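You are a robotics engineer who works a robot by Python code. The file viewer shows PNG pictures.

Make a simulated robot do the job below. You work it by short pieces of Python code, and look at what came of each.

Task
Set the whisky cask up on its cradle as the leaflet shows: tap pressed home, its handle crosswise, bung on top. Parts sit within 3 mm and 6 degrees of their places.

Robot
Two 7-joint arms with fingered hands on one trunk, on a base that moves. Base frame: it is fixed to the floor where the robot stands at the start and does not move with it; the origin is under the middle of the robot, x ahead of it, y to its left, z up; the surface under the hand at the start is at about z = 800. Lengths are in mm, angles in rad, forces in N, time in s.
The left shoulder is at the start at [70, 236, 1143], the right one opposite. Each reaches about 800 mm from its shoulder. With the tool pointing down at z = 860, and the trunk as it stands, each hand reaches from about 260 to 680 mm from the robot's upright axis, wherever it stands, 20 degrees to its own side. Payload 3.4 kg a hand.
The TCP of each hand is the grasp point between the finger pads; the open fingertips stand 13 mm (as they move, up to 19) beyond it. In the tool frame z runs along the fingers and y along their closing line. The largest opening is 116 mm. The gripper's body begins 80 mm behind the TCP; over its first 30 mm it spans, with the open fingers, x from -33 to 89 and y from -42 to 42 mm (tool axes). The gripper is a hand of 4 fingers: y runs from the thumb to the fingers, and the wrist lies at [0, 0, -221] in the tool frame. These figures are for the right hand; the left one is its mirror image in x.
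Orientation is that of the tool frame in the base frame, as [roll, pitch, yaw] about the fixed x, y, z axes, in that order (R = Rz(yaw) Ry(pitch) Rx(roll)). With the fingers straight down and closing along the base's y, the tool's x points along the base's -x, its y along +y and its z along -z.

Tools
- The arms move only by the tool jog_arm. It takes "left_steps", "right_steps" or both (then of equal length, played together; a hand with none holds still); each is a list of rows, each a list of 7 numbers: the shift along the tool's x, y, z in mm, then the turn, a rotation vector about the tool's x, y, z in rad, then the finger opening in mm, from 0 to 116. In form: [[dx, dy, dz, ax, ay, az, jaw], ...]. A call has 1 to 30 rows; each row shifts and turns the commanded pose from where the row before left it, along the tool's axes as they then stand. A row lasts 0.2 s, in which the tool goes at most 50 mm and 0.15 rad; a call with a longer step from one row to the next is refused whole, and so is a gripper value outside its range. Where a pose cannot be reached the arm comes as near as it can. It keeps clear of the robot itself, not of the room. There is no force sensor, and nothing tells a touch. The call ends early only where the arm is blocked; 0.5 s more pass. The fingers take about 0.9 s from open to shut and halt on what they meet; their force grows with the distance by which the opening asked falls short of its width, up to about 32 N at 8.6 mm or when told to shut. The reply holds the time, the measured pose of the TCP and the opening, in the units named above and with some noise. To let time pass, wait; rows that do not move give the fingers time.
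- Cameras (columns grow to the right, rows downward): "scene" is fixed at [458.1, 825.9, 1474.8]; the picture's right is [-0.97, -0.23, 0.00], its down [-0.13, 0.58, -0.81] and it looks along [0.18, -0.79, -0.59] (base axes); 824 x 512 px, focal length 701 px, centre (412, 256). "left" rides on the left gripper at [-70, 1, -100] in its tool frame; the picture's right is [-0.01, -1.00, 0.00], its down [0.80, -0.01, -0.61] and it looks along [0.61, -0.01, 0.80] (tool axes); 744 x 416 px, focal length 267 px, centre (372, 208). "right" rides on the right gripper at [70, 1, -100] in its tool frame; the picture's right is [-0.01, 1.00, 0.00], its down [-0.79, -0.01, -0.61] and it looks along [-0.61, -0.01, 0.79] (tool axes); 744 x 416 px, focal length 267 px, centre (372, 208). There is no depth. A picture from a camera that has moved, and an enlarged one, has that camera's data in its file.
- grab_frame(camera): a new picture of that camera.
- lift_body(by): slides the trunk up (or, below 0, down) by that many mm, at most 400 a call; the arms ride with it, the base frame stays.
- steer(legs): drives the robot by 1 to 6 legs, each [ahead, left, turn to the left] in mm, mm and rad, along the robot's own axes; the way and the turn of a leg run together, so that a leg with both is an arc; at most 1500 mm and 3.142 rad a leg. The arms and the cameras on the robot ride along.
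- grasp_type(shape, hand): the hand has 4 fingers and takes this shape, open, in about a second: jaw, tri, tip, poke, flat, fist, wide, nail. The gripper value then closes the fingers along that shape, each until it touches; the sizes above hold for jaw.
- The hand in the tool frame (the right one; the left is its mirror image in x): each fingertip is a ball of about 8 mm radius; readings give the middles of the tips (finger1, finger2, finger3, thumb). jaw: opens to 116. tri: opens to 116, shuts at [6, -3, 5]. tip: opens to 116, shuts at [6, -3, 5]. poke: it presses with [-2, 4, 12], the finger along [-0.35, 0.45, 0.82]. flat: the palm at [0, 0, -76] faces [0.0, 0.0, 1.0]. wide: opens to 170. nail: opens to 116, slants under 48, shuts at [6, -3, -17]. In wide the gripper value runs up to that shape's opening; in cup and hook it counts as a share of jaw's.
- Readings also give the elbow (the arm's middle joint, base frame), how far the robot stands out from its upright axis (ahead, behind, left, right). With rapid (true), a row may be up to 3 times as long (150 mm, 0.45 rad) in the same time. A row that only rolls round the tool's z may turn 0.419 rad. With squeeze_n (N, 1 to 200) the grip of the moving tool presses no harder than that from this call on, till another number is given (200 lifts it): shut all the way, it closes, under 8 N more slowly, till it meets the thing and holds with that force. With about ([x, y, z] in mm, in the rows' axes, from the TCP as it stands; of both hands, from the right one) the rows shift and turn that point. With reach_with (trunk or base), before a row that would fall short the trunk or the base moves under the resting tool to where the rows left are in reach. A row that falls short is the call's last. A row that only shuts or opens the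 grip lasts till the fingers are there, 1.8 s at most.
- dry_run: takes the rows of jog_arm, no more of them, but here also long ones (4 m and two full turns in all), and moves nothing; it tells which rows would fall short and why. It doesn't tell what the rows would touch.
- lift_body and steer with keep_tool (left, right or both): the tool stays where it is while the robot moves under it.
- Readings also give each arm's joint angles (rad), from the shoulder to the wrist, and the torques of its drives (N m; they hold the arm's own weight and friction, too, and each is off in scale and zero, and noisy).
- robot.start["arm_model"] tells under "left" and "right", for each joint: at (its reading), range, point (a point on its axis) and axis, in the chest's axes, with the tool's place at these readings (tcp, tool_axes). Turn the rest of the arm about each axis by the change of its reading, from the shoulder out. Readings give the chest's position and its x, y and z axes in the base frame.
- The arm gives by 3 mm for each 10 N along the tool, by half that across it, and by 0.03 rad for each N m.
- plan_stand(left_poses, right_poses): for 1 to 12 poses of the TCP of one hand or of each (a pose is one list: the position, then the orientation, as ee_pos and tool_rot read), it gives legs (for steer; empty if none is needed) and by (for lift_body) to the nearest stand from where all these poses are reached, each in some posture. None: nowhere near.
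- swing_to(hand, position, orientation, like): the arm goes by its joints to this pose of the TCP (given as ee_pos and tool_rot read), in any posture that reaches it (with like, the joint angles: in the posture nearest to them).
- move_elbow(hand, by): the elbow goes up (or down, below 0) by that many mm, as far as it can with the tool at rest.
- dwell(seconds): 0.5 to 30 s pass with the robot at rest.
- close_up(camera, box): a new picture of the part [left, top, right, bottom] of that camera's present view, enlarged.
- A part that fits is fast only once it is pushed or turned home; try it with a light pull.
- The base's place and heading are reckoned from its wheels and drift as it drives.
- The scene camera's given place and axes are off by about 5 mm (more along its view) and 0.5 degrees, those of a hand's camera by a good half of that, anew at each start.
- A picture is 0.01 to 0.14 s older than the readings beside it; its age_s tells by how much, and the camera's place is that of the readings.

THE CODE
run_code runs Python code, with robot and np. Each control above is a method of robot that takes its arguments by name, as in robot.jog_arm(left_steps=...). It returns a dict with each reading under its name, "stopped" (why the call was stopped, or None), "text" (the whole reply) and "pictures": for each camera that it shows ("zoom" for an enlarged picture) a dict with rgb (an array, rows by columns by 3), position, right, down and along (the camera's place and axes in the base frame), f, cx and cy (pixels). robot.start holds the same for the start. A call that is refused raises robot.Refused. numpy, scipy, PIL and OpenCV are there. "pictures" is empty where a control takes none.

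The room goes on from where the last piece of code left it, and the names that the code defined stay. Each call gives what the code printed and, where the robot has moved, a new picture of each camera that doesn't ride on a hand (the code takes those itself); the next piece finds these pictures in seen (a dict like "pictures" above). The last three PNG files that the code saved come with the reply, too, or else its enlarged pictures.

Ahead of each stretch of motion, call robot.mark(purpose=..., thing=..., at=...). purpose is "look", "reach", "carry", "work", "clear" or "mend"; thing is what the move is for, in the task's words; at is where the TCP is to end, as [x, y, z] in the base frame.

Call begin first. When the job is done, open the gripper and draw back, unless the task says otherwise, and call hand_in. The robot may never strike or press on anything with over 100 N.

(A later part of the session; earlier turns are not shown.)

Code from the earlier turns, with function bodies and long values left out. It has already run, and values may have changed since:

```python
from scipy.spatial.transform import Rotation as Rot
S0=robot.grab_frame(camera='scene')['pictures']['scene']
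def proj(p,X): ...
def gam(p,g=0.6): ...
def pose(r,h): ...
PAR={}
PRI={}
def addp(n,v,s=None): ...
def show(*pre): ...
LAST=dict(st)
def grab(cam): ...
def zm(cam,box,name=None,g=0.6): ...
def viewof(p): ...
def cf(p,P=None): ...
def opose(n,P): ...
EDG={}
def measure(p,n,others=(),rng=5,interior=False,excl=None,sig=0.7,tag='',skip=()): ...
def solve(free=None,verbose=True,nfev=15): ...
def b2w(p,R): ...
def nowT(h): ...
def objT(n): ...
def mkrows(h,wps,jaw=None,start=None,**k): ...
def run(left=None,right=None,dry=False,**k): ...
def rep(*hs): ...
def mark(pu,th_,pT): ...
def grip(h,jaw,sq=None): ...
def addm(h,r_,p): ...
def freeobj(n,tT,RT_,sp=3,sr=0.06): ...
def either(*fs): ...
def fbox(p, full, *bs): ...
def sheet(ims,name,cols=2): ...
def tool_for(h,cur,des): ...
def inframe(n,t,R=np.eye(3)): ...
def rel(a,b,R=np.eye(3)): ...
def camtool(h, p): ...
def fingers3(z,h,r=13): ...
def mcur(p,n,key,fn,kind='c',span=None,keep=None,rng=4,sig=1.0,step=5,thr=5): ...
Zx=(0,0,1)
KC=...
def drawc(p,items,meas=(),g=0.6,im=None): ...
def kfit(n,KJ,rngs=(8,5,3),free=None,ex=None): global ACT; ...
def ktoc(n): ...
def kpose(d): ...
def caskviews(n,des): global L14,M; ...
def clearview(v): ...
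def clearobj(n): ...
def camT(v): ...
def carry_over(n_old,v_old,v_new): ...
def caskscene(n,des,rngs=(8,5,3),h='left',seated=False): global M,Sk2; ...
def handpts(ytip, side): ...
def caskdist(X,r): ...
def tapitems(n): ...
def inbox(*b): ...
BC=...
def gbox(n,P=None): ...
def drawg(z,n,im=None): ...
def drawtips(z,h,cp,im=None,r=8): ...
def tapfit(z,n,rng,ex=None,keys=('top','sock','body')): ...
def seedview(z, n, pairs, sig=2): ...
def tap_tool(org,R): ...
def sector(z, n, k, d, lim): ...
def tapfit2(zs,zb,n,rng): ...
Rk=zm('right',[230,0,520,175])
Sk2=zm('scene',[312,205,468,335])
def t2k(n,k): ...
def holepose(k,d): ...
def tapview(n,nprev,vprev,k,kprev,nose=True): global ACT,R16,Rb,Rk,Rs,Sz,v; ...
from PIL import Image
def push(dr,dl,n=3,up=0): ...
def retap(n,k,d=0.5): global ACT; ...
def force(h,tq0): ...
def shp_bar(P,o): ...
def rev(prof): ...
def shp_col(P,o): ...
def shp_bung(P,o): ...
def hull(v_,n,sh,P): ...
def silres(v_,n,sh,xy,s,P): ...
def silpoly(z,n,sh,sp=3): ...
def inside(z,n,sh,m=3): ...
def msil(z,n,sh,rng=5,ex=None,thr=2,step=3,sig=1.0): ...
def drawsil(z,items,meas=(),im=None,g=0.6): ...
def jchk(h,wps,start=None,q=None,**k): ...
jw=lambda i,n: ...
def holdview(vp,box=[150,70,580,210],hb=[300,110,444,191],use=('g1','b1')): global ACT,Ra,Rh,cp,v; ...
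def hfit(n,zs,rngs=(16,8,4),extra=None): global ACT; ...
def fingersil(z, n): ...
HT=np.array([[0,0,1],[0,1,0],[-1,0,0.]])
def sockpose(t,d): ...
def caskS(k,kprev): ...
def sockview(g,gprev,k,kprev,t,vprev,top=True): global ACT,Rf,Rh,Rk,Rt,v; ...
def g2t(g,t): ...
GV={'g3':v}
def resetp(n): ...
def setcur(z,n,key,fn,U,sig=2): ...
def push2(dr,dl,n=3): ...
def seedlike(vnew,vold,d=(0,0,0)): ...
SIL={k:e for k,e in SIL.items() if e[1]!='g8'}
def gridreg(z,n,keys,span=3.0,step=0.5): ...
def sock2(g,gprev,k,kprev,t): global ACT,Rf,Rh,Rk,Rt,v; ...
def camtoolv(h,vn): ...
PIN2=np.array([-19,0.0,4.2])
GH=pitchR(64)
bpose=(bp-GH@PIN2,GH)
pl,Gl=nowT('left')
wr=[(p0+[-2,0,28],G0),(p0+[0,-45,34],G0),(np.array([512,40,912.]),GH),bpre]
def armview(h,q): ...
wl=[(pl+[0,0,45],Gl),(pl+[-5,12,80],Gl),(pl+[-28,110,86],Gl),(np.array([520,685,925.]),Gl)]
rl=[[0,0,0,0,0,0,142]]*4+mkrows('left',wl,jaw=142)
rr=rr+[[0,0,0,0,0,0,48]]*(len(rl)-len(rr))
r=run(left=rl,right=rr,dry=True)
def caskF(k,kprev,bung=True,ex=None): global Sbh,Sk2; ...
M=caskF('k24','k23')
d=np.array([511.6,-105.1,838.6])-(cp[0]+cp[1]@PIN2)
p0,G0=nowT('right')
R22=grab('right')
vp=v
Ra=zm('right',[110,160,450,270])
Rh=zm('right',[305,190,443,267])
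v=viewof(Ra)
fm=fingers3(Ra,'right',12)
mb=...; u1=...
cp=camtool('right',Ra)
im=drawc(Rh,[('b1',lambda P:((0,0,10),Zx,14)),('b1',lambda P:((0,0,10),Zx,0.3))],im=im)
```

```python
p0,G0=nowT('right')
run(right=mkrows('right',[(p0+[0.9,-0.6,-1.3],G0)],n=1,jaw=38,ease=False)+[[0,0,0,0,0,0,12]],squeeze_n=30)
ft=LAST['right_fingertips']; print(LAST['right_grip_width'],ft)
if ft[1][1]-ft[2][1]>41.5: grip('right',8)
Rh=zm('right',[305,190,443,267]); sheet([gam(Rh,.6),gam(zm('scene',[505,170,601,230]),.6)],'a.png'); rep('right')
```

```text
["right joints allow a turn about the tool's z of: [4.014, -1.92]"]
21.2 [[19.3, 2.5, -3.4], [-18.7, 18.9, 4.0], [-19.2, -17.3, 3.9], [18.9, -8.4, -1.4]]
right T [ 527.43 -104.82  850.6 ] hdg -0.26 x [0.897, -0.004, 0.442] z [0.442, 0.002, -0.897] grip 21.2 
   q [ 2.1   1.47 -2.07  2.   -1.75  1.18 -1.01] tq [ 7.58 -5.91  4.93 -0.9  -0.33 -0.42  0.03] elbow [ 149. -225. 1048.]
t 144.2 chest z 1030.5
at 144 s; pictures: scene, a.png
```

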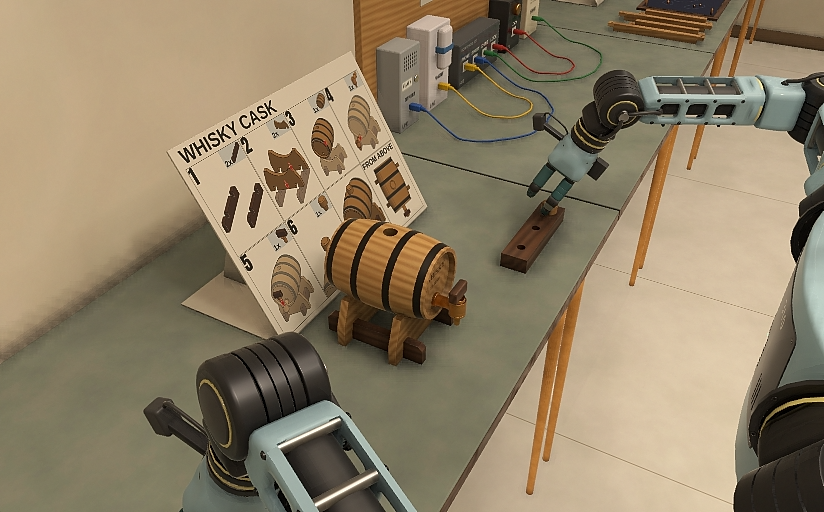

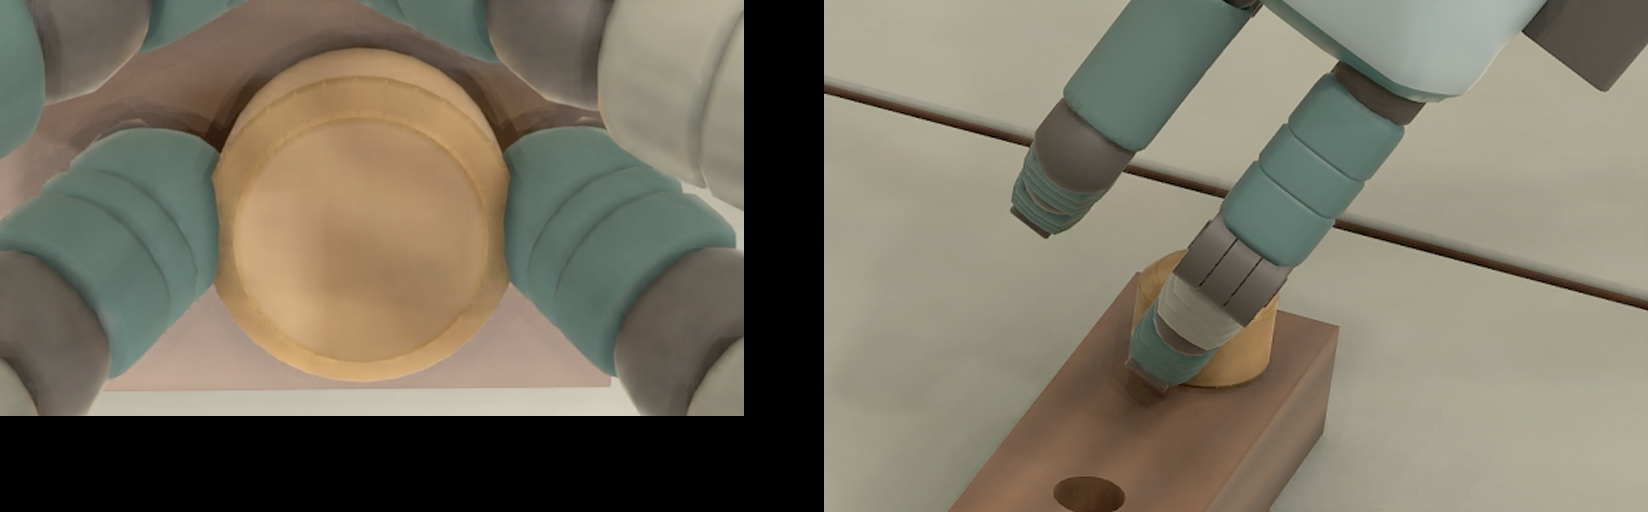

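```python
p0,G0=nowT('right'); hole=inframe('k24',[57.3,0,0])[0]; print(hole)
mark('carry','bung',hole+[0,0,11]-GH@PIN2)
run(right=mkrows('right',[(p0+[0,0,36],G0)],n=4)); rep('right'); print(LAST['right_fingertips'])
R23=grab('right'); addm('right',LAST,R23); vp=v
Ra=zm('right',[110,160,450,270]); Rh=zm('right',[305,190,443,267]); v=viewof(Ra); Sp=zm('scene',[525,186,573,216])
for i in range(3): PRI[f'{v}_t{i}']=(0,3); PAR[f'{v}_t{i}']=PAR[f'{vp}_t{i}']
sheet([gam(Rh,.6),gam(Sp,.6)],'a.png')
```

```text
[610.18 260.56 963.14]
["right joints allow a turn about the tool's z of: [4.014, -1.92]"]
right T [ 527.9  -105.41  886.9 ] hdg -0.26 x [0.897, -0.004, 0.442] z [0.442, 0.002, -0.897] grip 21.2 
   q [ 2.15  1.46 -2.    1.98 -1.68  1.27 -1.04] tq [ 8.3  -6.7   5.03 -1.78 -0.33 -0.34 -0.01] elbow [ 149. -227. 1050.]
t 145.6 chest z 1030.5
[[19.3, 2.5, -3.4], [-18.7, 18.9, 4.0], [-19.2, -17.3, 3.9], [18.9, -8.4, -1.4]]
at 146 s; pictures: scene, a.png
```

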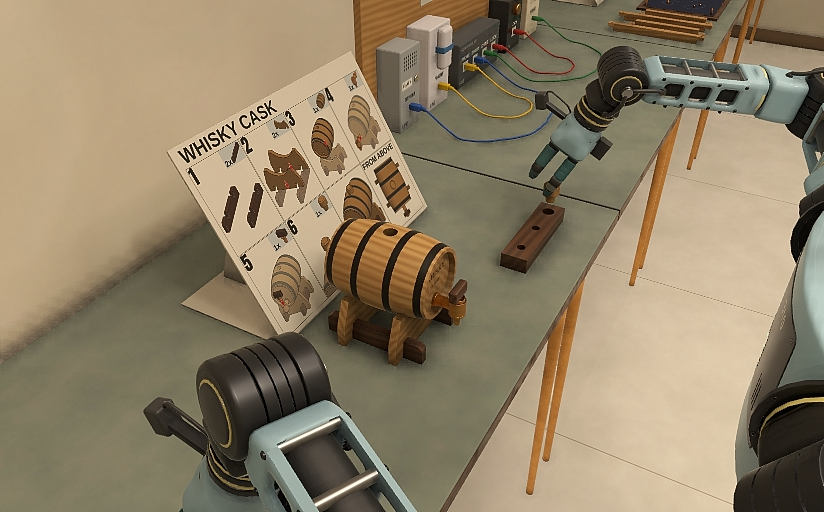

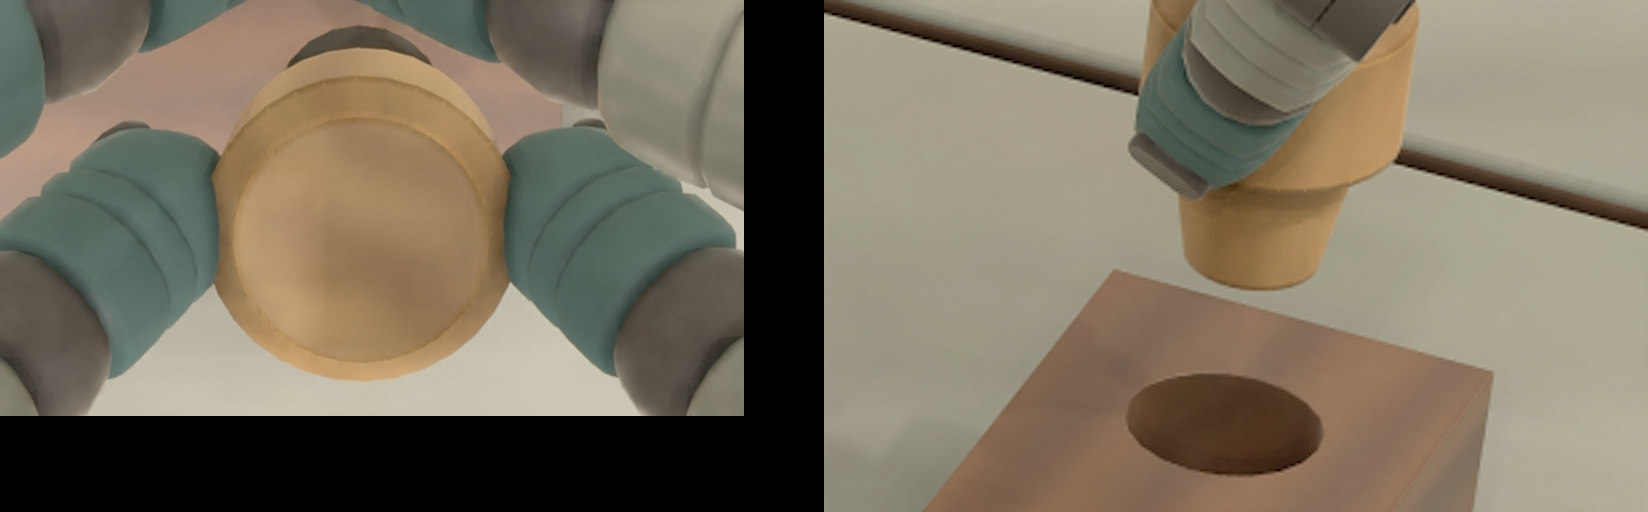

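```python
addp('bpl',15,3); addp('bp0',9,1); addp('bp1',7,1.5)
def shp_plug(P,o): return rev([(P['bp0'],0),(P['bp1'],-P['bpl'])])
BC['top']=lambda P:((0,0,P['bz1']),Zx,P['bR1']); BC['sh']=lambda P:((0,0,P['bz']),Zx,P['bR'])
Sp=zm('scene',[525,172,589,212])
fm=fingers3(Ra,'right',12)
cp=camtool('right',Ra)
freeobj('b2',cp[0]+cp[1]@PIN2+[-0.3,0,-10.3],np.eye(3),sp=2,sr=0.04)
for rng in (10,6,4):
    u1=measure(Ra,'ho',rng=rng,excl=either(fm,inside(Ra,'b2',shp_bung,8))); ACT=[]; solve(free=(v+'_',),verbose=False); ACT=None
show(v+'_')
def padmask(z,n,r=9.5):
    t,R=opose(n,PAR); q=cf(z); G=b2w(*pose(LAST,'right'))[1]; U0=proj(q,[t+R@[0,0,11]+s*G[:,1]*18.5 for s in (-1,1)]); rr=r*q['f']/((t+R@[0,0,11]-q['position'])@q['along'])
    return lambda U:np.any(np.linalg.norm(U[:,None]-U0[None],axis=2)<rr,1)
def bfit(n,zh,zs,rngs=(14,7,4),extra=(),plug=True):
    global ACT
    for rng in rngs:
        M={}
        if zh is not None:
            pm=padmask(zh,n); M[id(zh)]=[msil(zh,n,shp_bung,rng,ex=pm),mcur(zh,n,'top',BC['top'],rng=min(rng,8),step=4,thr=1.5,sig=2)]
        if zs is not None:
            fm=fingers3(zs,'right',10); M[id(zs)]=[msil(zs,n,shp_bung,rng,ex=fm)]+([msil(zs,n,shp_plug,rng,ex=either(fm,inside(zs,n,shp_bung,6)))] if plug else [])
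        ACT=[n]; solve(free=(n+'_',)+tuple(extra),verbose=False); ACT=None
    print(n,objT(n)[0],np.degrees(Rot.from_matrix(objT(n)[1]).as_rotvec())); return M
M=bfit('b2',Rh,Sp,extra=('bp',)); GV['b2']=v; print({k:round(PAR[k],2) for k in ('bpl','bp0','bp1')})
sheet([drawsil(Rh,[('b2',shp_bung)],M[id(Rh)]),drawsil(Sp,[('b2',shp_bung),('b2',shp_plug)],M[id(Sp)])],'a.png')
```

```text
v73_t0=2.96±2.59, v73_r0=0.01±0.08, v73_t1=-1.81±0.49, v73_r1=0.01±0.08, v73_t2=2.13±2.74, v73_r2=-0.01±0.08
b2 [ 511.6  -105.75  863.68] [-1.66  2.87 -0.37]
{'bpl': np.float64(15.09), 'bp0': np.float64(8.93), 'bp1': np.float64(7.17)}
at 148 s; pictures: a.png
```

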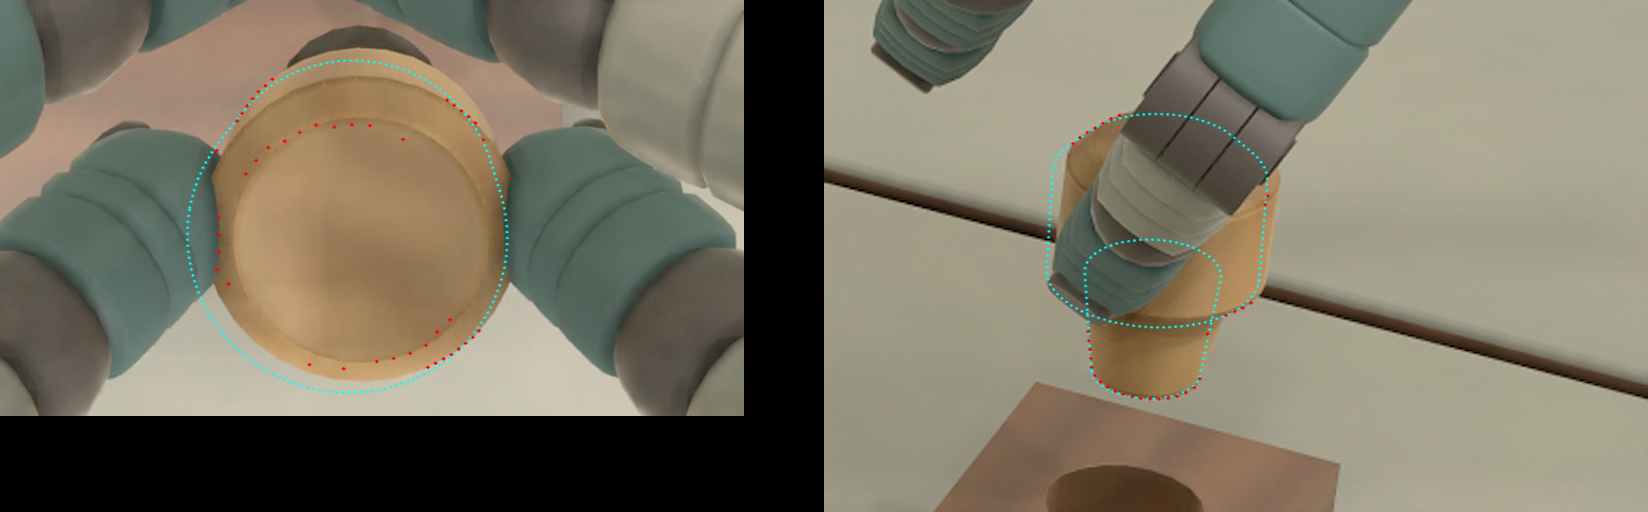

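```python
for key in [key for key,e in EDG.items() if e[0]==v]: EDG.pop(key)
for i in range(3): PAR[f'{v}_t{i}']=PAR[f'{vp}_t{i}']; PAR[f'{v}_r{i}']=0; PRI[f'{v}_t{i}']=(PAR[f'{vp}_t{i}'],1.0)
def clr(n):
    clearobj(n)
    for key in [key for key,e in SIL.items() if e[1]==n]: SIL.pop(key)
clr('b2'); cp=camtool('right',Ra); freeobj('b2',cp[0]+cp[1]@PIN2+[-0.3,0,-10.3],np.eye(3),sp=2,sr=0.03)
M=bfit('b2',Rh,None,rngs=(16,8,4))
M=bfit('b2',Rh,Sp,rngs=(8,5,4),extra=('bp',v+'_t')); show(v+'_','b2_'); print({k:round(PAR[k],2) for k in ('bpl','bp0','bp1')})
sheet([drawsil(Rh,[('b2',shp_bung)],M[id(Rh)]),drawsil(Sp,[('b2',shp_bung),('b2',shp_plug)],M[id(Sp)])],'a.png')
```

```text
b2 [ 511.27 -103.95  865.14] [0.08 0.9  0.03]
b2 [ 510.5  -104.96  865.38] [0.66 0.43 0.15]
v73_t0=1.45±0.73, v73_r0=0.00±0.08, v73_t1=0.89±0.30, v73_r1=0.00±0.08, v73_t2=0.10±0.43, v73_r2=0.00±0.08, b2_t0=-1.69±0.21, b2_r0=0.66±0.34, b2_t1=-0.56±0.74, b2_r1=0.43±0.21, b2_t2=2.02±0.43, b2_r2=0.15±1.55
{'bpl': np.float64(16.05), 'bp0': np.float64(10.21), 'bp1': np.float64(7.17)}
at 148 s; pictures: a.png
```

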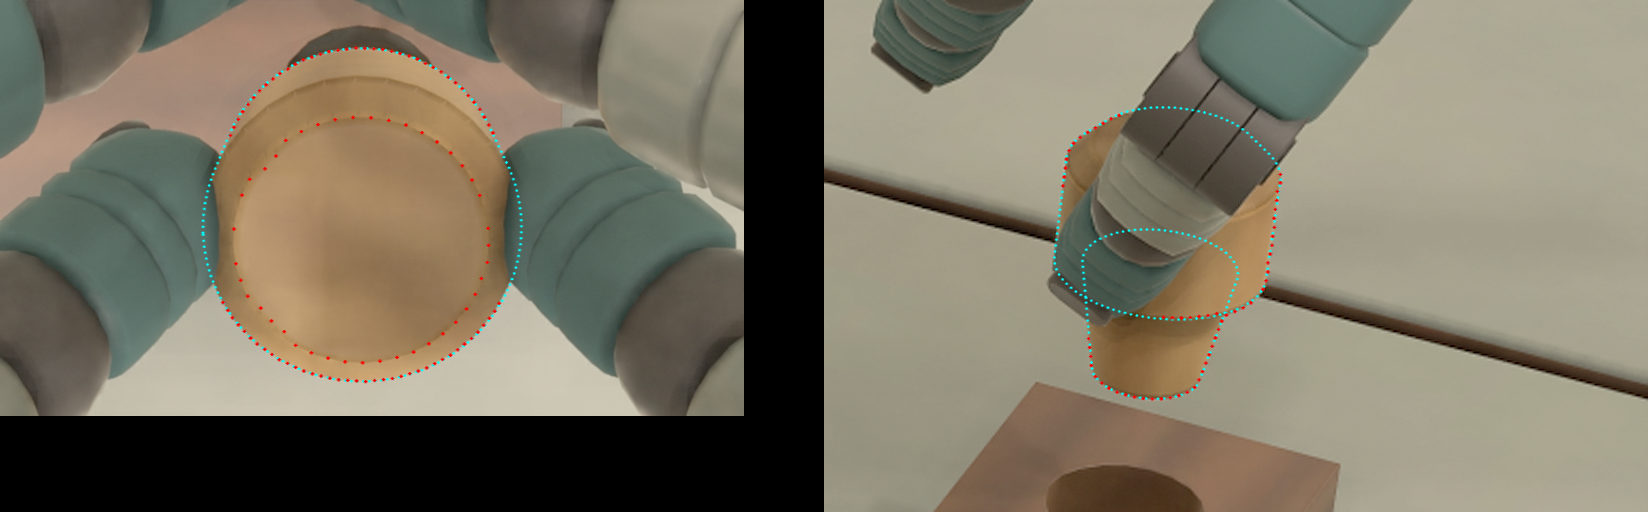

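```python
tb_=tool_for('right',objT('b2'),(hole+[0,0,25],np.eye(3))); p0,G0=nowT('right')
wps=[(p0+[12,60,52],G0),(np.array([585,110,1010.]),tb_[1]),(tb_[0]+[-6,-50,8],tb_[1]),tb_]
jchk('right',wps)
rows=mkrows('right',wps); r=run(right=rows,dry=True)
if 'short' not in r['text']:
    run(right=rows); rep('right'); print(LAST['right_fingertips'])
    R24=grab('right'); addm('right',LAST,R24); Image.fromarray(gam(R24,0.7)).resize((1488,832)).save('r.png')
    Sp=zm('scene',[358,198,422,238],'q.png')
```

```text
[531. -88. 904.] mg 0.53 er 0.0 [ 2.11  1.41 -1.93  1.98 -1.67  1.31 -0.99] tips [550. -89. 908.] [516. -88. 891.]
[537. -56. 931.] mg 0.54 er 0.0 [ 2.11  1.31 -1.86  1.97 -1.63  1.37 -0.91] tips [557. -56. 935.] [523. -56. 919.]
[546. -21. 954.] mg 0.57 er 0.0 [ 2.12  1.19 -1.81  1.94 -1.6   1.41 -0.83] tips [565. -21. 958.] [531. -21. 941.]
[556.  16. 976.] mg 0.57 er 0.0 [ 2.12  1.06 -1.77  1.89 -1.57  1.44 -0.75] tips [575.  16. 980.] [541.  16. 963.]
[567.  54. 994.] mg 0.55 er 0.0 [ 2.13  0.92 -1.75  1.81 -1.54  1.46 -0.69] tips [587.  54. 998.] [553.  54. 981.]
[ 580.   93. 1007.] mg 0.54 er 0.0 [ 2.14  0.77 -1.74  1.72 -1.52  1.47 -0.64] tips [ 599.   93. 1011.] [565.  93. 994.]
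[ 593.  133. 1013.] mg 0.55 er 0.0 [ 2.13  0.63 -1.74  1.61 -1.5   1.46 -0.61] tips [ 613.  133. 1017.] [ 579.  133. 1000.]
[ 610.  173. 1016.] mg 0.55 er 0.0 [ 2.12  0.47 -1.74  1.46 -1.49  1.45 -0.6 ] tips [ 630.  173. 1021.] [ 596.  173. 1003.]
[ 622.  214. 1018.] mg 0.56 er 0.0 [ 2.1   0.32 -1.74  1.31 -1.48  1.45 -0.59] tips [ 641.  214. 1022.] [ 607.  214. 1005.]
[ 626.  245. 1013.] mg 0.57 er 0.0 [ 2.09  0.21 -1.74  1.22 -1.47  1.44 -0.58] tips [ 646.  245. 1017.] [ 612.  245. 1000.]
[ 627.  260. 1010.] mg 0.56 er 0.0 [ 2.08  0.16 -1.75  1.18 -1.47  1.44 -0.57] tips [ 647.  260. 1014.] [613. 260. 997.]
11 rows: every row is in reach
right fingertips at the last pose, as now bent (base frame): [[691.0, 84.0, 1019.0], [657.0, 75.0, 996.0], [667.0, 111.0, 996.0], [695.0, 93.0, 1017.0]]
["right joints allow a turn about the tool's z of: [3.665, -2.269]"]
right T [ 625.87  263.09 1008.  ] hdg 0.08 x [0.896, 0.001, 0.445] z [0.445, -0.009, -0.896] grip 21.2 
   q [ 2.12  0.15 -1.81  1.18 -1.4   1.4  -0.58] tq [14.35  3.12  3.79 -4.   -0.56 -0.27  0.01] elbow [ 337.   25. 1168.]
t 153.1 chest z 1030.3
[[19.3, 2.5, -3.4], [-18.7, 18.9, 4.0], [-19.2, -17.3, 3.9], [18.9, -8.4, -1.4]]
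at 154 s; pictures: scene, r.png, q.png
```

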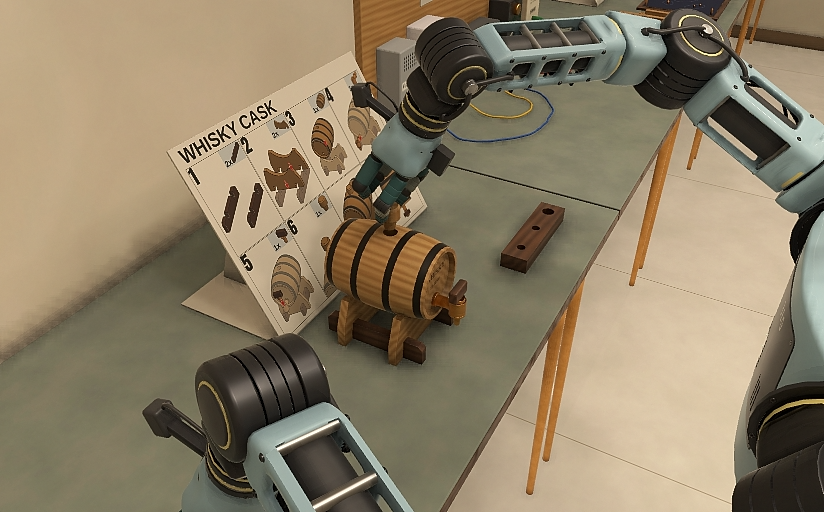

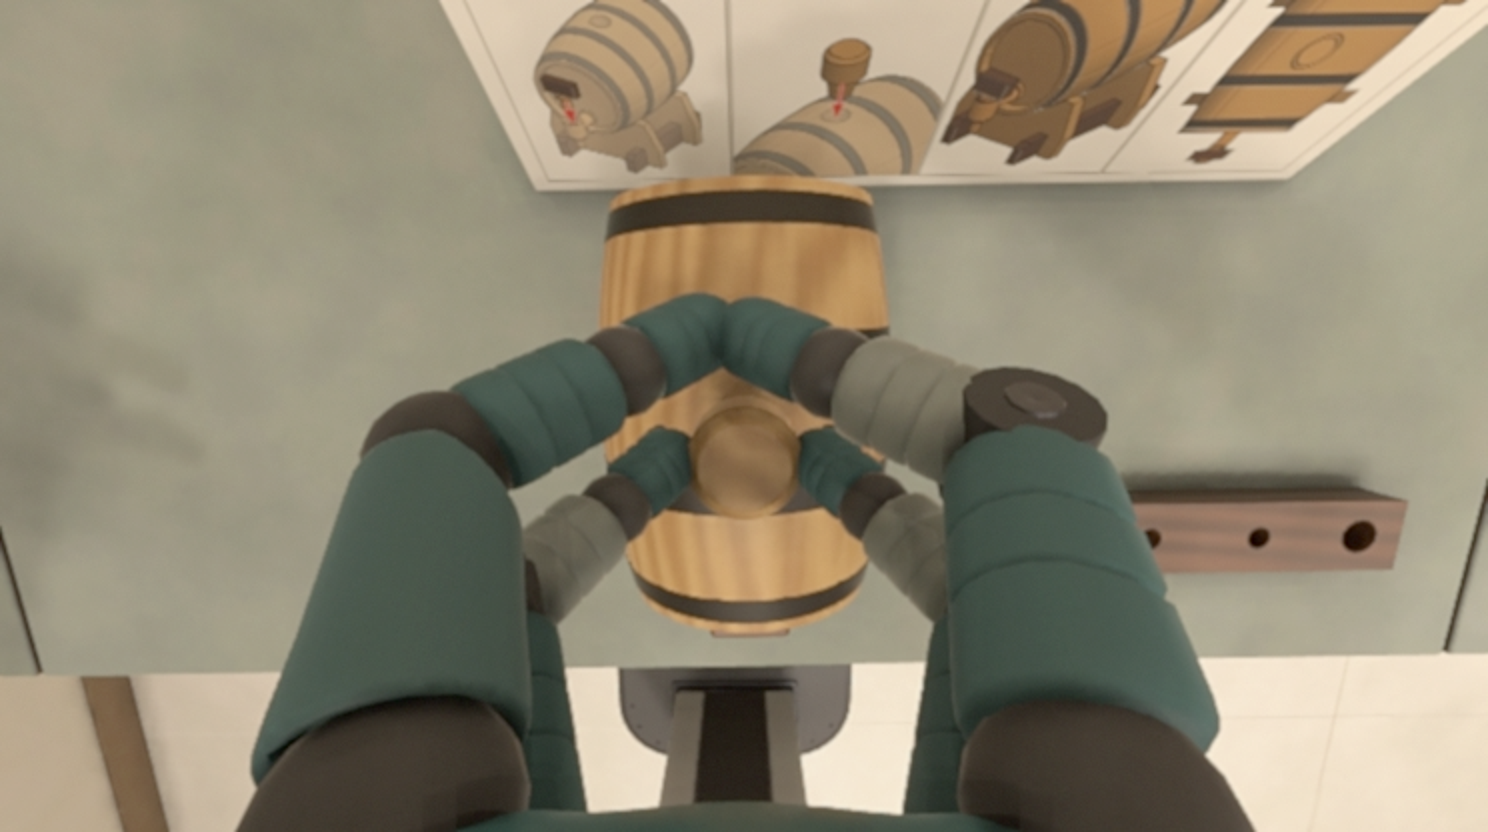

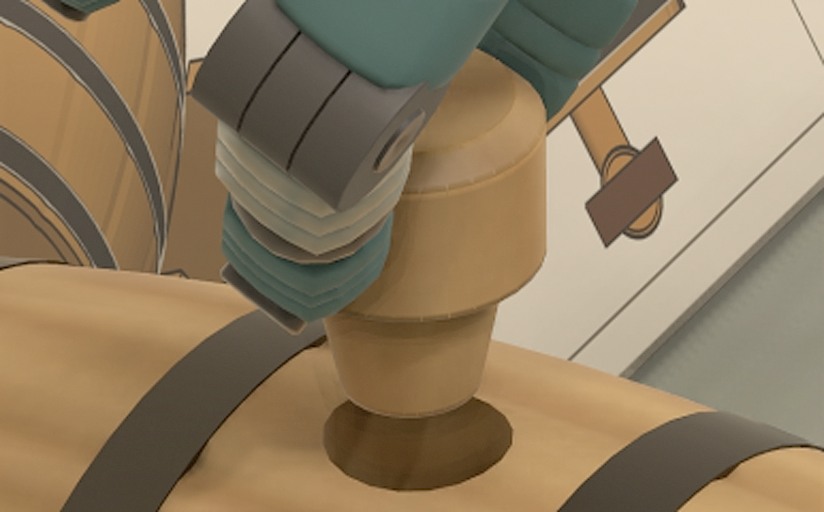

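```python
def bungview(b,bprev,k,plug=True):
    global Rk,Rh,Sp,v,ACT
    Rk=zm('right',[255,80,490,215]); Rk2=zm('right',[290,235,460,330]); Rh=zm('right',[305,190,443,267]); Sp=zm('scene',[358,200,424,241]); v=viewof(Rk)
    for i in range(3): PRI[f'{v}_t{i}']=(0,3); PAR[f'{v}_t{i}']=0; PAR[f'{v}_r{i}']=0
    freeobj(b,*carry_over(bprev,GV[bprev],v),sp=3,sr=0.04); GV[b]=v
    gridreg(Rk,k,[('g1','near'),('g2','near')],span=3,step=0.5)
    f1=fingers3(Rk,'right',12); f2=either(fingers3(Rk2,'right',11),inside(Rk2,b,shp_bung,25))
    for rng in (9,5,3): M=kfit(k,[(Rk,q,'near',f1) for q in ('g1','g2','g3')]+[(Rk2,q,'near',f2) for q in ('h1','h2','h3')],rngs=(rng,),free=(v+'_',))
    show(v+'_')
    freeobj(b,*carry_over(bprev,GV[bprev],v),sp=3,sr=0.04)
    bfit(b,Rh,None,rngs=(12,6,4)); Mb=bfit(b,Rh,Sp,rngs=(10,5,4),plug=plug,extra=())
    ACT=[b,k]; solve(free=(b+'_',v+'_'),verbose=False); ACT=None; show(v+'_')
    t,R=rel(k,b,HT); print('bung to hole (in, left, up)',HT.T@(t-[57.3,0,0]),HT.T@R)
    sheet([drawc(Rk,[(k,KC['g1'])],M[id(Rk)]),drawc(Rk2,[],M[id(Rk2)]),drawsil(Rh,[(b,shp_bung)],Mb[id(Rh)]),drawc(Sp,[(k,KC['bung'])],im=drawsil(Sp,[(b,shp_bung),(b,shp_plug)],Mb[id(Sp)]))],'a.png')
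KC['bung']=lambda P:((56.9,0,0),(1,0,0),9.55)
bungview('b3','b2','k24')
```

```text
grid (np.float64(312.5), (np.float64(-1.5), np.float64(1.0), np.float64(-3.0)))
v74_t0=-0.18±0.33, v74_r0=0.08±0.07, v74_t1=0.49±0.26, v74_r1=-0.00±0.08, v74_t2=-1.42±0.09, v74_r2=-0.01±0.07
b3 [610.84 261.42 986.85] [-0.03 -0.09 -0.09]
b3 [610.67 261.5  986.51] [ 0.56  0.4  -0.88]
v74_t0=-0.14±0.25, v74_r0=0.09±0.06, v74_t1=0.53±0.22, v74_r1=-0.01±0.07, v74_t2=-1.35±0.09, v74_r2=-0.01±0.07
bung to hole (in, left, up) [ 0.59  1.02 23.37] [ 0.38  0.6  -1.81]
at 156 s; pictures: a.png
```

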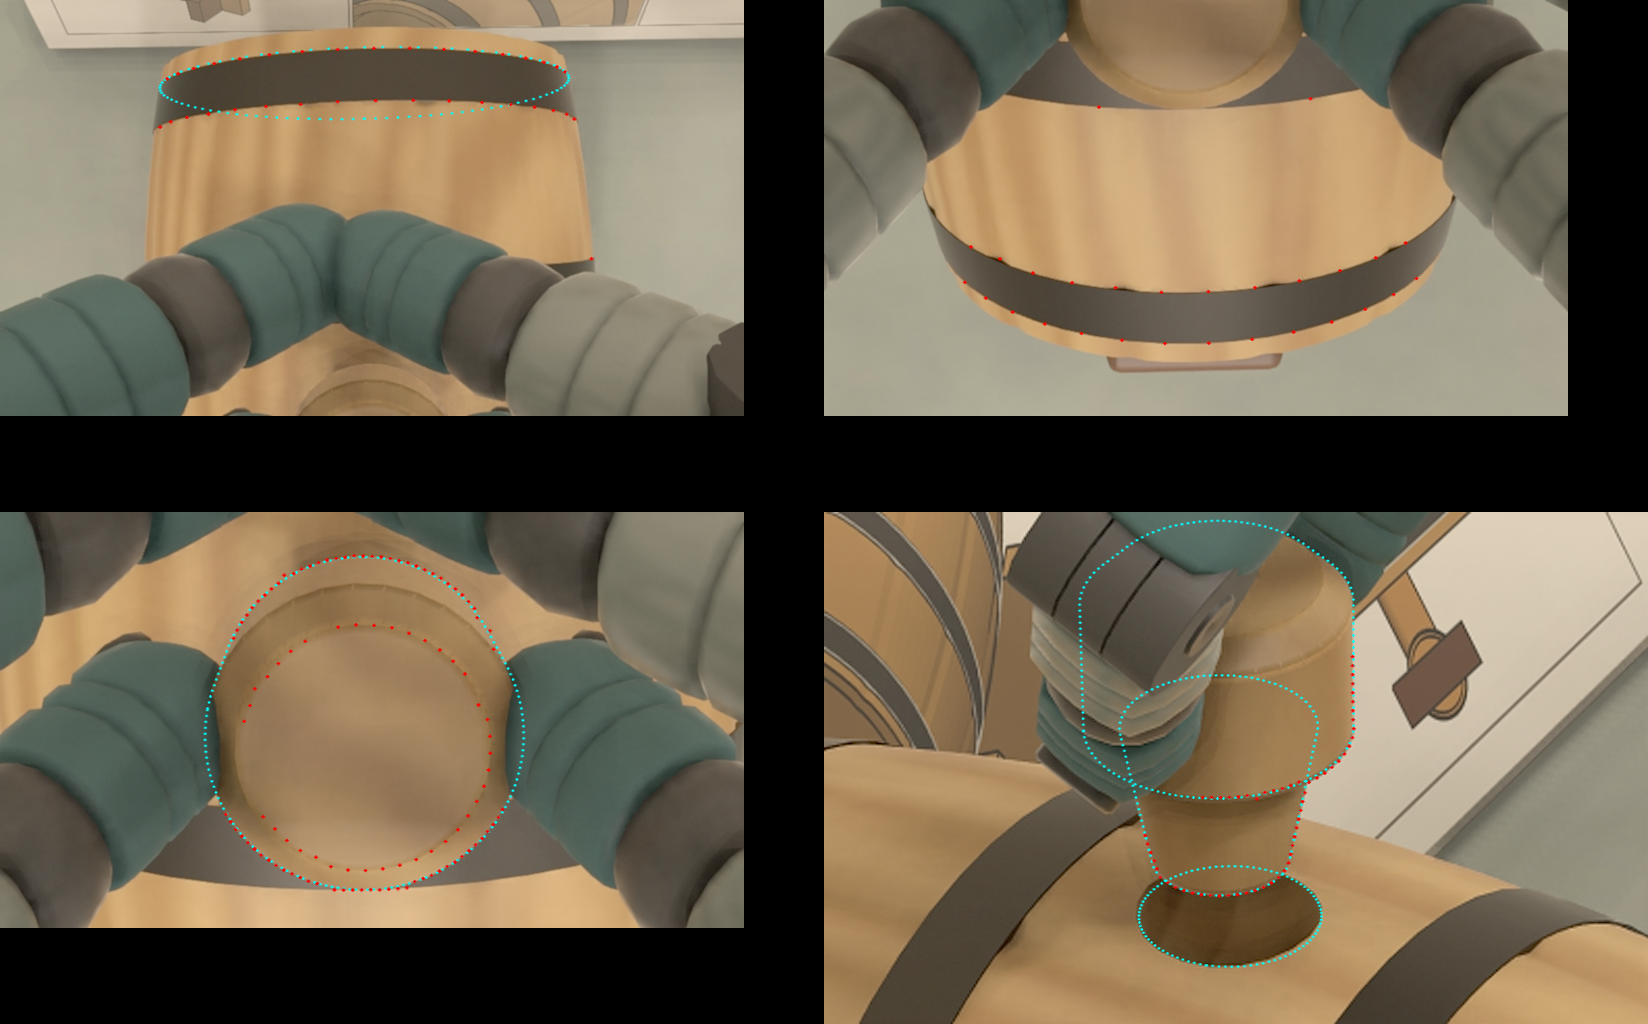

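```python
p0,G0=nowT('right')
wps=[(p0+[-0.6,-1.1,-6],G0),(p0+[-0.7,-1.1,-15],G0)]
run(right=mkrows('right',wps,n=3,ease=False)); rep('right'); tqR0=list(LAST['right_joint torques'])
R25=grab('right'); addm('right',LAST,R25)
bungview('b4','b3','k24',plug=False)
```

```text
["right joints allow a turn about the tool's z of: [3.84, -2.443]"]
right T [625.93 261.34 994.5 ] hdg 0.08 x [0.896, 0.001, 0.445] z [0.445, -0.009, -0.896] grip 21.2 
   q [ 2.11  0.17 -1.83  1.22 -1.42  1.37 -0.55] tq [13.63  3.01  3.89 -3.94 -0.63 -0.32  0.03] elbow [ 336.   21. 1164.]
t 158.7 chest z 1030.3
grid (np.float64(305.0), (np.float64(0.0), np.float64(0.0), np.float64(1.5)))
v75_t0=1.17±0.31, v75_r0=0.14±0.07, v75_t1=1.09±0.22, v75_r1=0.00±0.08, v75_t2=0.34±0.08, v75_r2=-0.02±0.07
b4 [610.29 259.59 972.51] [ 0.04 -0.45 -0.82]
b4 [610.26 259.59 972.55] [ 0.16 -0.22 -1.07]
v75_t0=1.27±0.23, v75_r0=0.15±0.06, v75_t1=1.13±0.20, v75_r1=-0.02±0.07, v75_t2=0.34±0.08, v75_r2=-0.02±0.07
bung to hole (in, left, up) [ 0.1  -0.97  9.41] [-0.06 -0.05 -2.15]
at 159 s; pictures: scene, a.png
```

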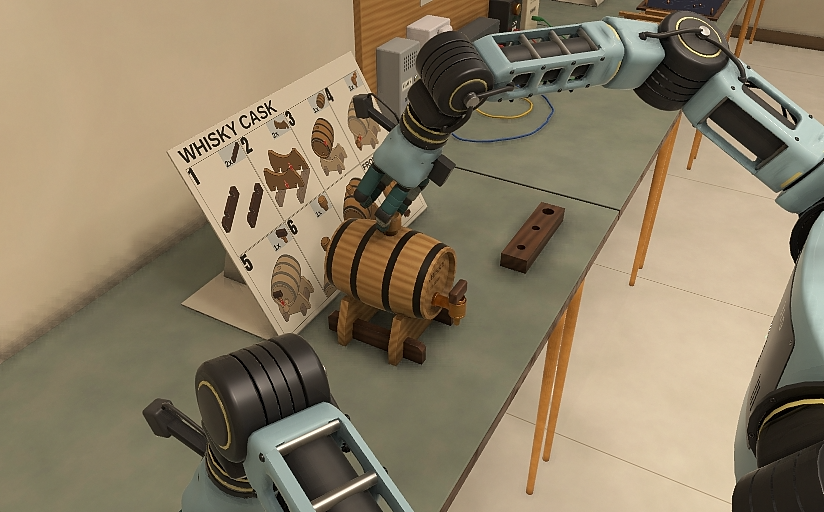

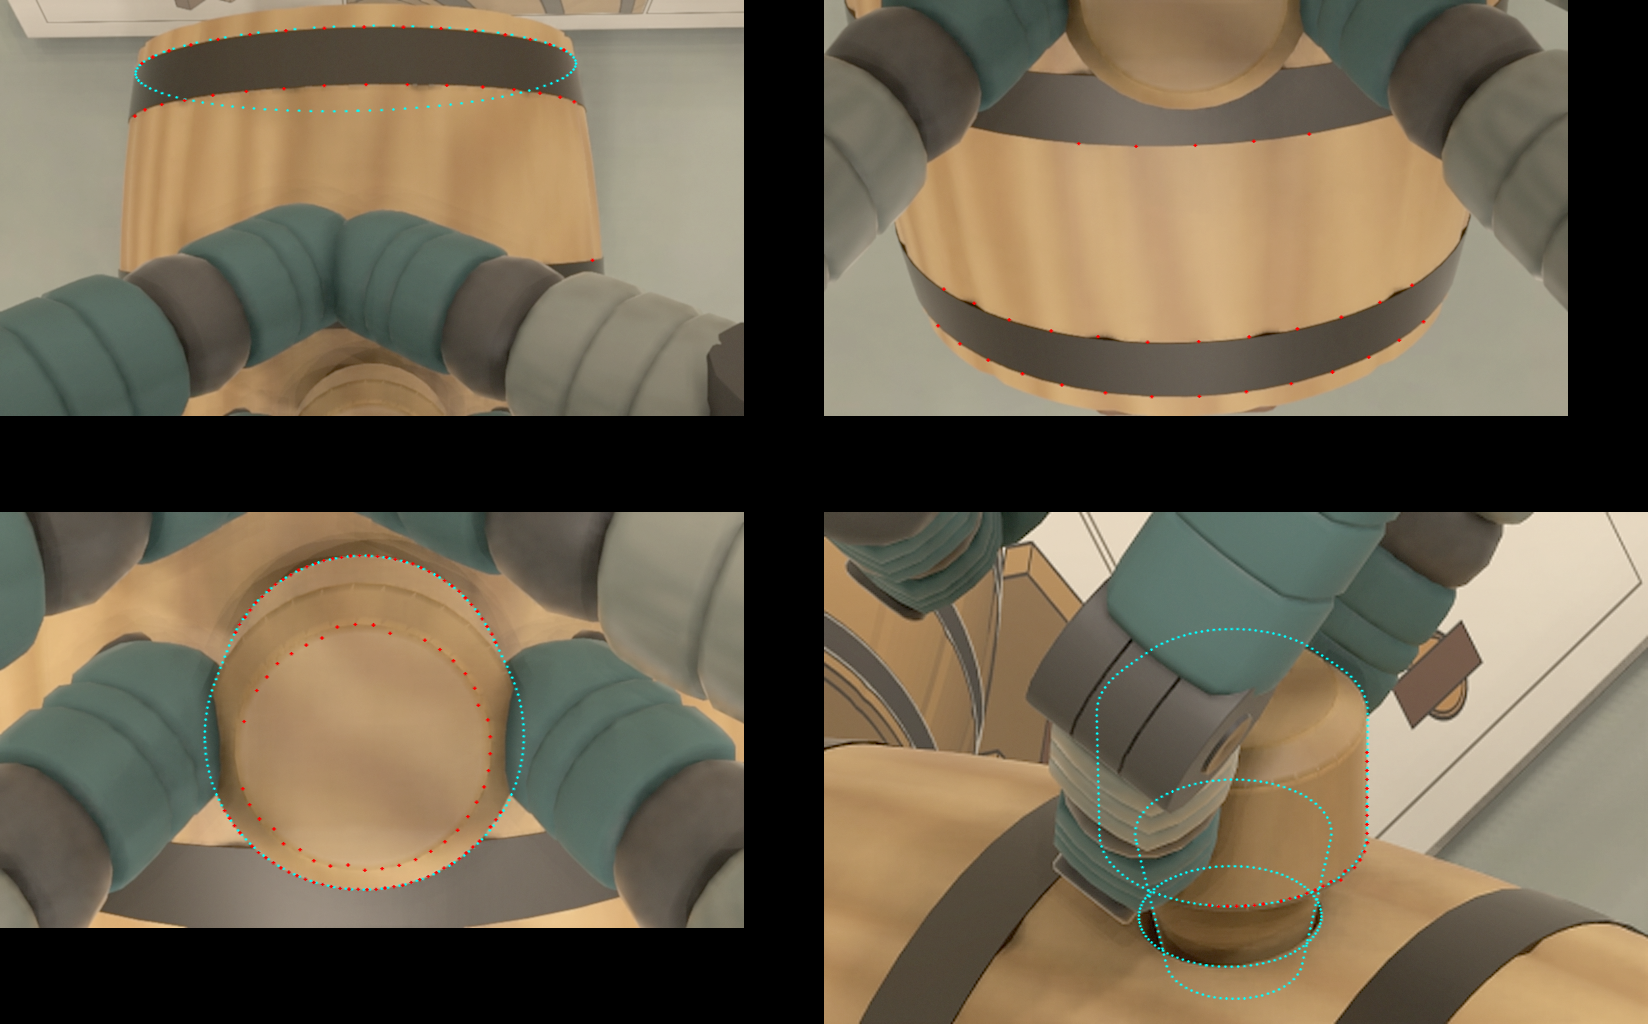

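```python
p0,G0=nowT('right'); mark('work','bung',p0+[0,0.9,-9.4])
wps=[(p0+[0,0.9,-3],G0),(p0+[0.3,0.9,-12.5],G0)]
run(right=mkrows('right',wps,n=4,ease=False)); rep('right'); print(force('right',tqR0),LAST['right_fingertips'])
R25=grab('right'); addm('right',LAST,R25)
exf=lambda z:either(fingers3(z,'right',20),fbox(z,S0,(368,200,412,240)))
M=caskF('k25','k24',bung=False,ex=exf)
bungview('b5','b4','k25',plug=False)
```

```text
["right joints allow a turn about the tool's z of: [3.665, -2.443]"]
right T [625.67 259.62 983.5 ] hdg 0.02 x [0.896, 0.0, 0.445] z [0.445, -0.007, -0.896] grip 21.7 
   q [ 2.09  0.17 -1.84  1.24 -1.43  1.35 -0.53] tq [ 9.97  1.31  2.76 -2.37  0.26  0.1  -0.05] elbow [ 338.   18. 1161.]
t 160.0 chest z 1030.6
[-0.15  2.18 -5.96 -0.21  0.42 -0.05] [[19.3, 2.5, -3.4], [-18.7, 18.9, 4.0], [-19.2, -17.3, 3.9], [18.9, -8.4, -1.4]]
cask (array([  0.37,   0.75, 103.81]), array([ 0.22, -0.28,  0.31]))
grid (np.float64(305.0), (np.float64(0.0), np.float64(-1.0), np.float64(2.0)))
v76_t0=0.61±0.29, v76_r0=0.19±0.07, v76_t1=0.33±0.21, v76_r1=-0.00±0.08, v76_t2=0.66±0.08, v76_r2=-0.01±0.07
b5 [609.7  261.48 964.02] [-0.05  0.94 -1.36]
b5 [609.6  261.44 963.36] [ 0.03 -0.24  0.13]
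v76_t0=0.61±0.29, v76_r0=0.19±0.07, v76_t1=0.33±0.21, v76_r1=-0.00±0.08, v76_t2=0.66±0.08, v76_r2=-0.01±0.07
bung to hole (in, left, up) [-0.46  0.87  0.24] [-0.19  0.04 -0.77]
at 161 s; pictures: scene, a.png
```

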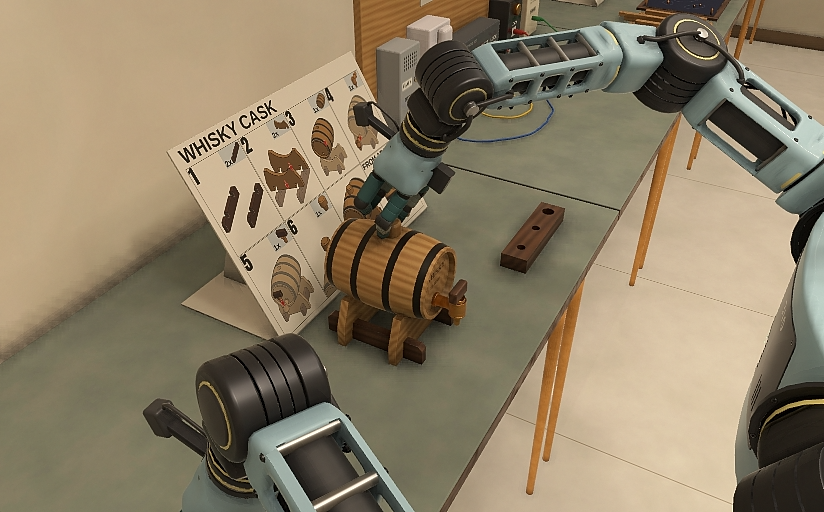

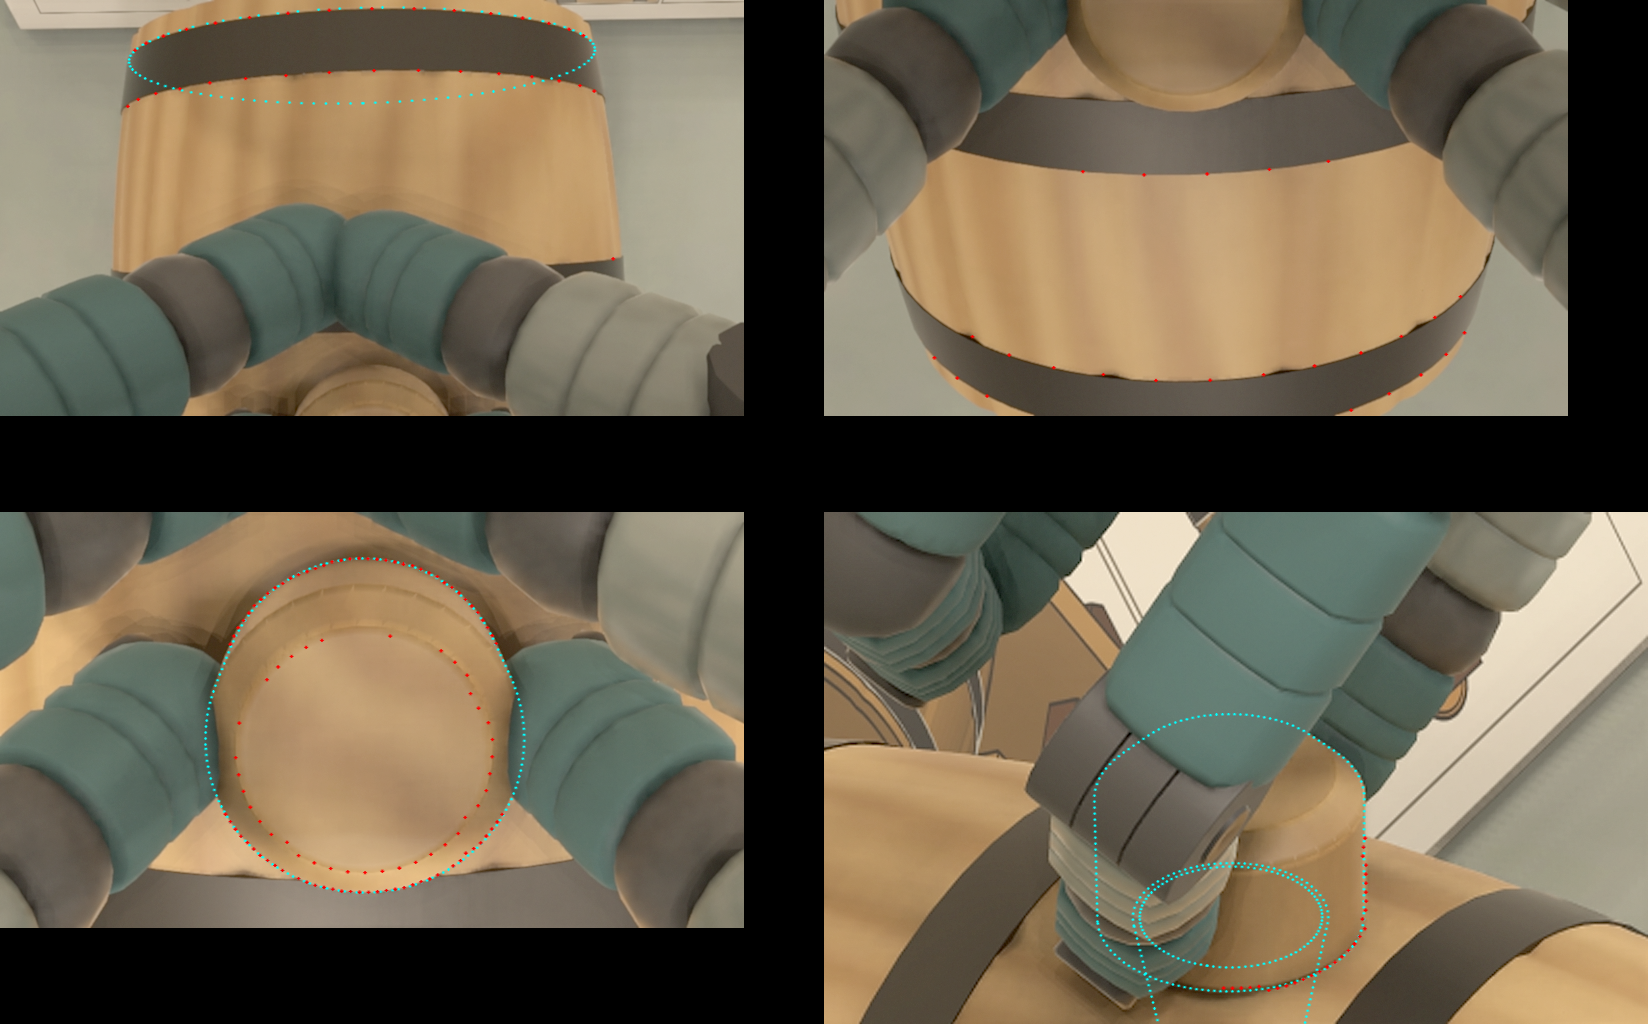

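```python
Sprev=Sp
p0,G0=nowT('right'); run(right=mkrows('right',[(p0+[0.8,0,-3.8],G0)],n=2,ease=False)); rep('right'); print(force('right',tqR0),LAST['right_fingertips'])
R25=grab('right'); addm('right',LAST,R25)
M=caskF('k26','k25',bung=False,ex=exf)
bungview('b6','b5','k26',plug=False)
sheet([gam(Sprev,.6),gam(Sp,.6)],'b.png')
```

```text
["right joints allow a turn about the tool's z of: [3.491, -2.443]"]
right T [626.01 259.5  983.  ] hdg -0.03 x [0.896, -0.001, 0.443] z [0.443, -0.007, -0.896] grip 21.7 
   q [ 2.09  0.17 -1.84  1.23 -1.43  1.35 -0.54] tq [ 7.09  0.14  1.23 -1.59  0.54  0.29 -0.03] elbow [ 340.   22. 1161.]
t 163.7 chest z 1031.3
[  1.8    4.32 -11.26  -0.61   0.6   -0.28] [[19.3, 2.5, -3.4], [-18.7, 18.9, 4.0], [-19.2, -17.3, 3.9], [18.9, -8.4, -1.4]]
cask (array([  0.44,   0.7 , 103.78]), array([ 0.22, -0.27,  0.3 ]))
grid (np.float64(302.5), (np.float64(0.0), np.float64(-0.5), np.float64(1.0)))
v78_t0=0.68±0.29, v78_r0=0.20±0.07, v78_t1=0.34±0.20, v78_r1=-0.01±0.08, v78_t2=0.67±0.08, v78_r2=0.01±0.07
b6 [609.69 260.85 963.42] [-0.09  1.1   0.13]
b6 [609.66 260.89 963.12] [ 0.07  0.63 -0.69]
v78_t0=0.59±0.23, v78_r0=0.19±0.06, v78_t1=0.31±0.19, v78_r1=0.01±0.07, v78_t2=0.68±0.08, v78_r2=0.01±0.07
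bung to hole (in, left, up) [-0.49  0.4   0.02] [-0.17  0.95 -1.49]
at 164 s; pictures: scene, a.png, b.png
```

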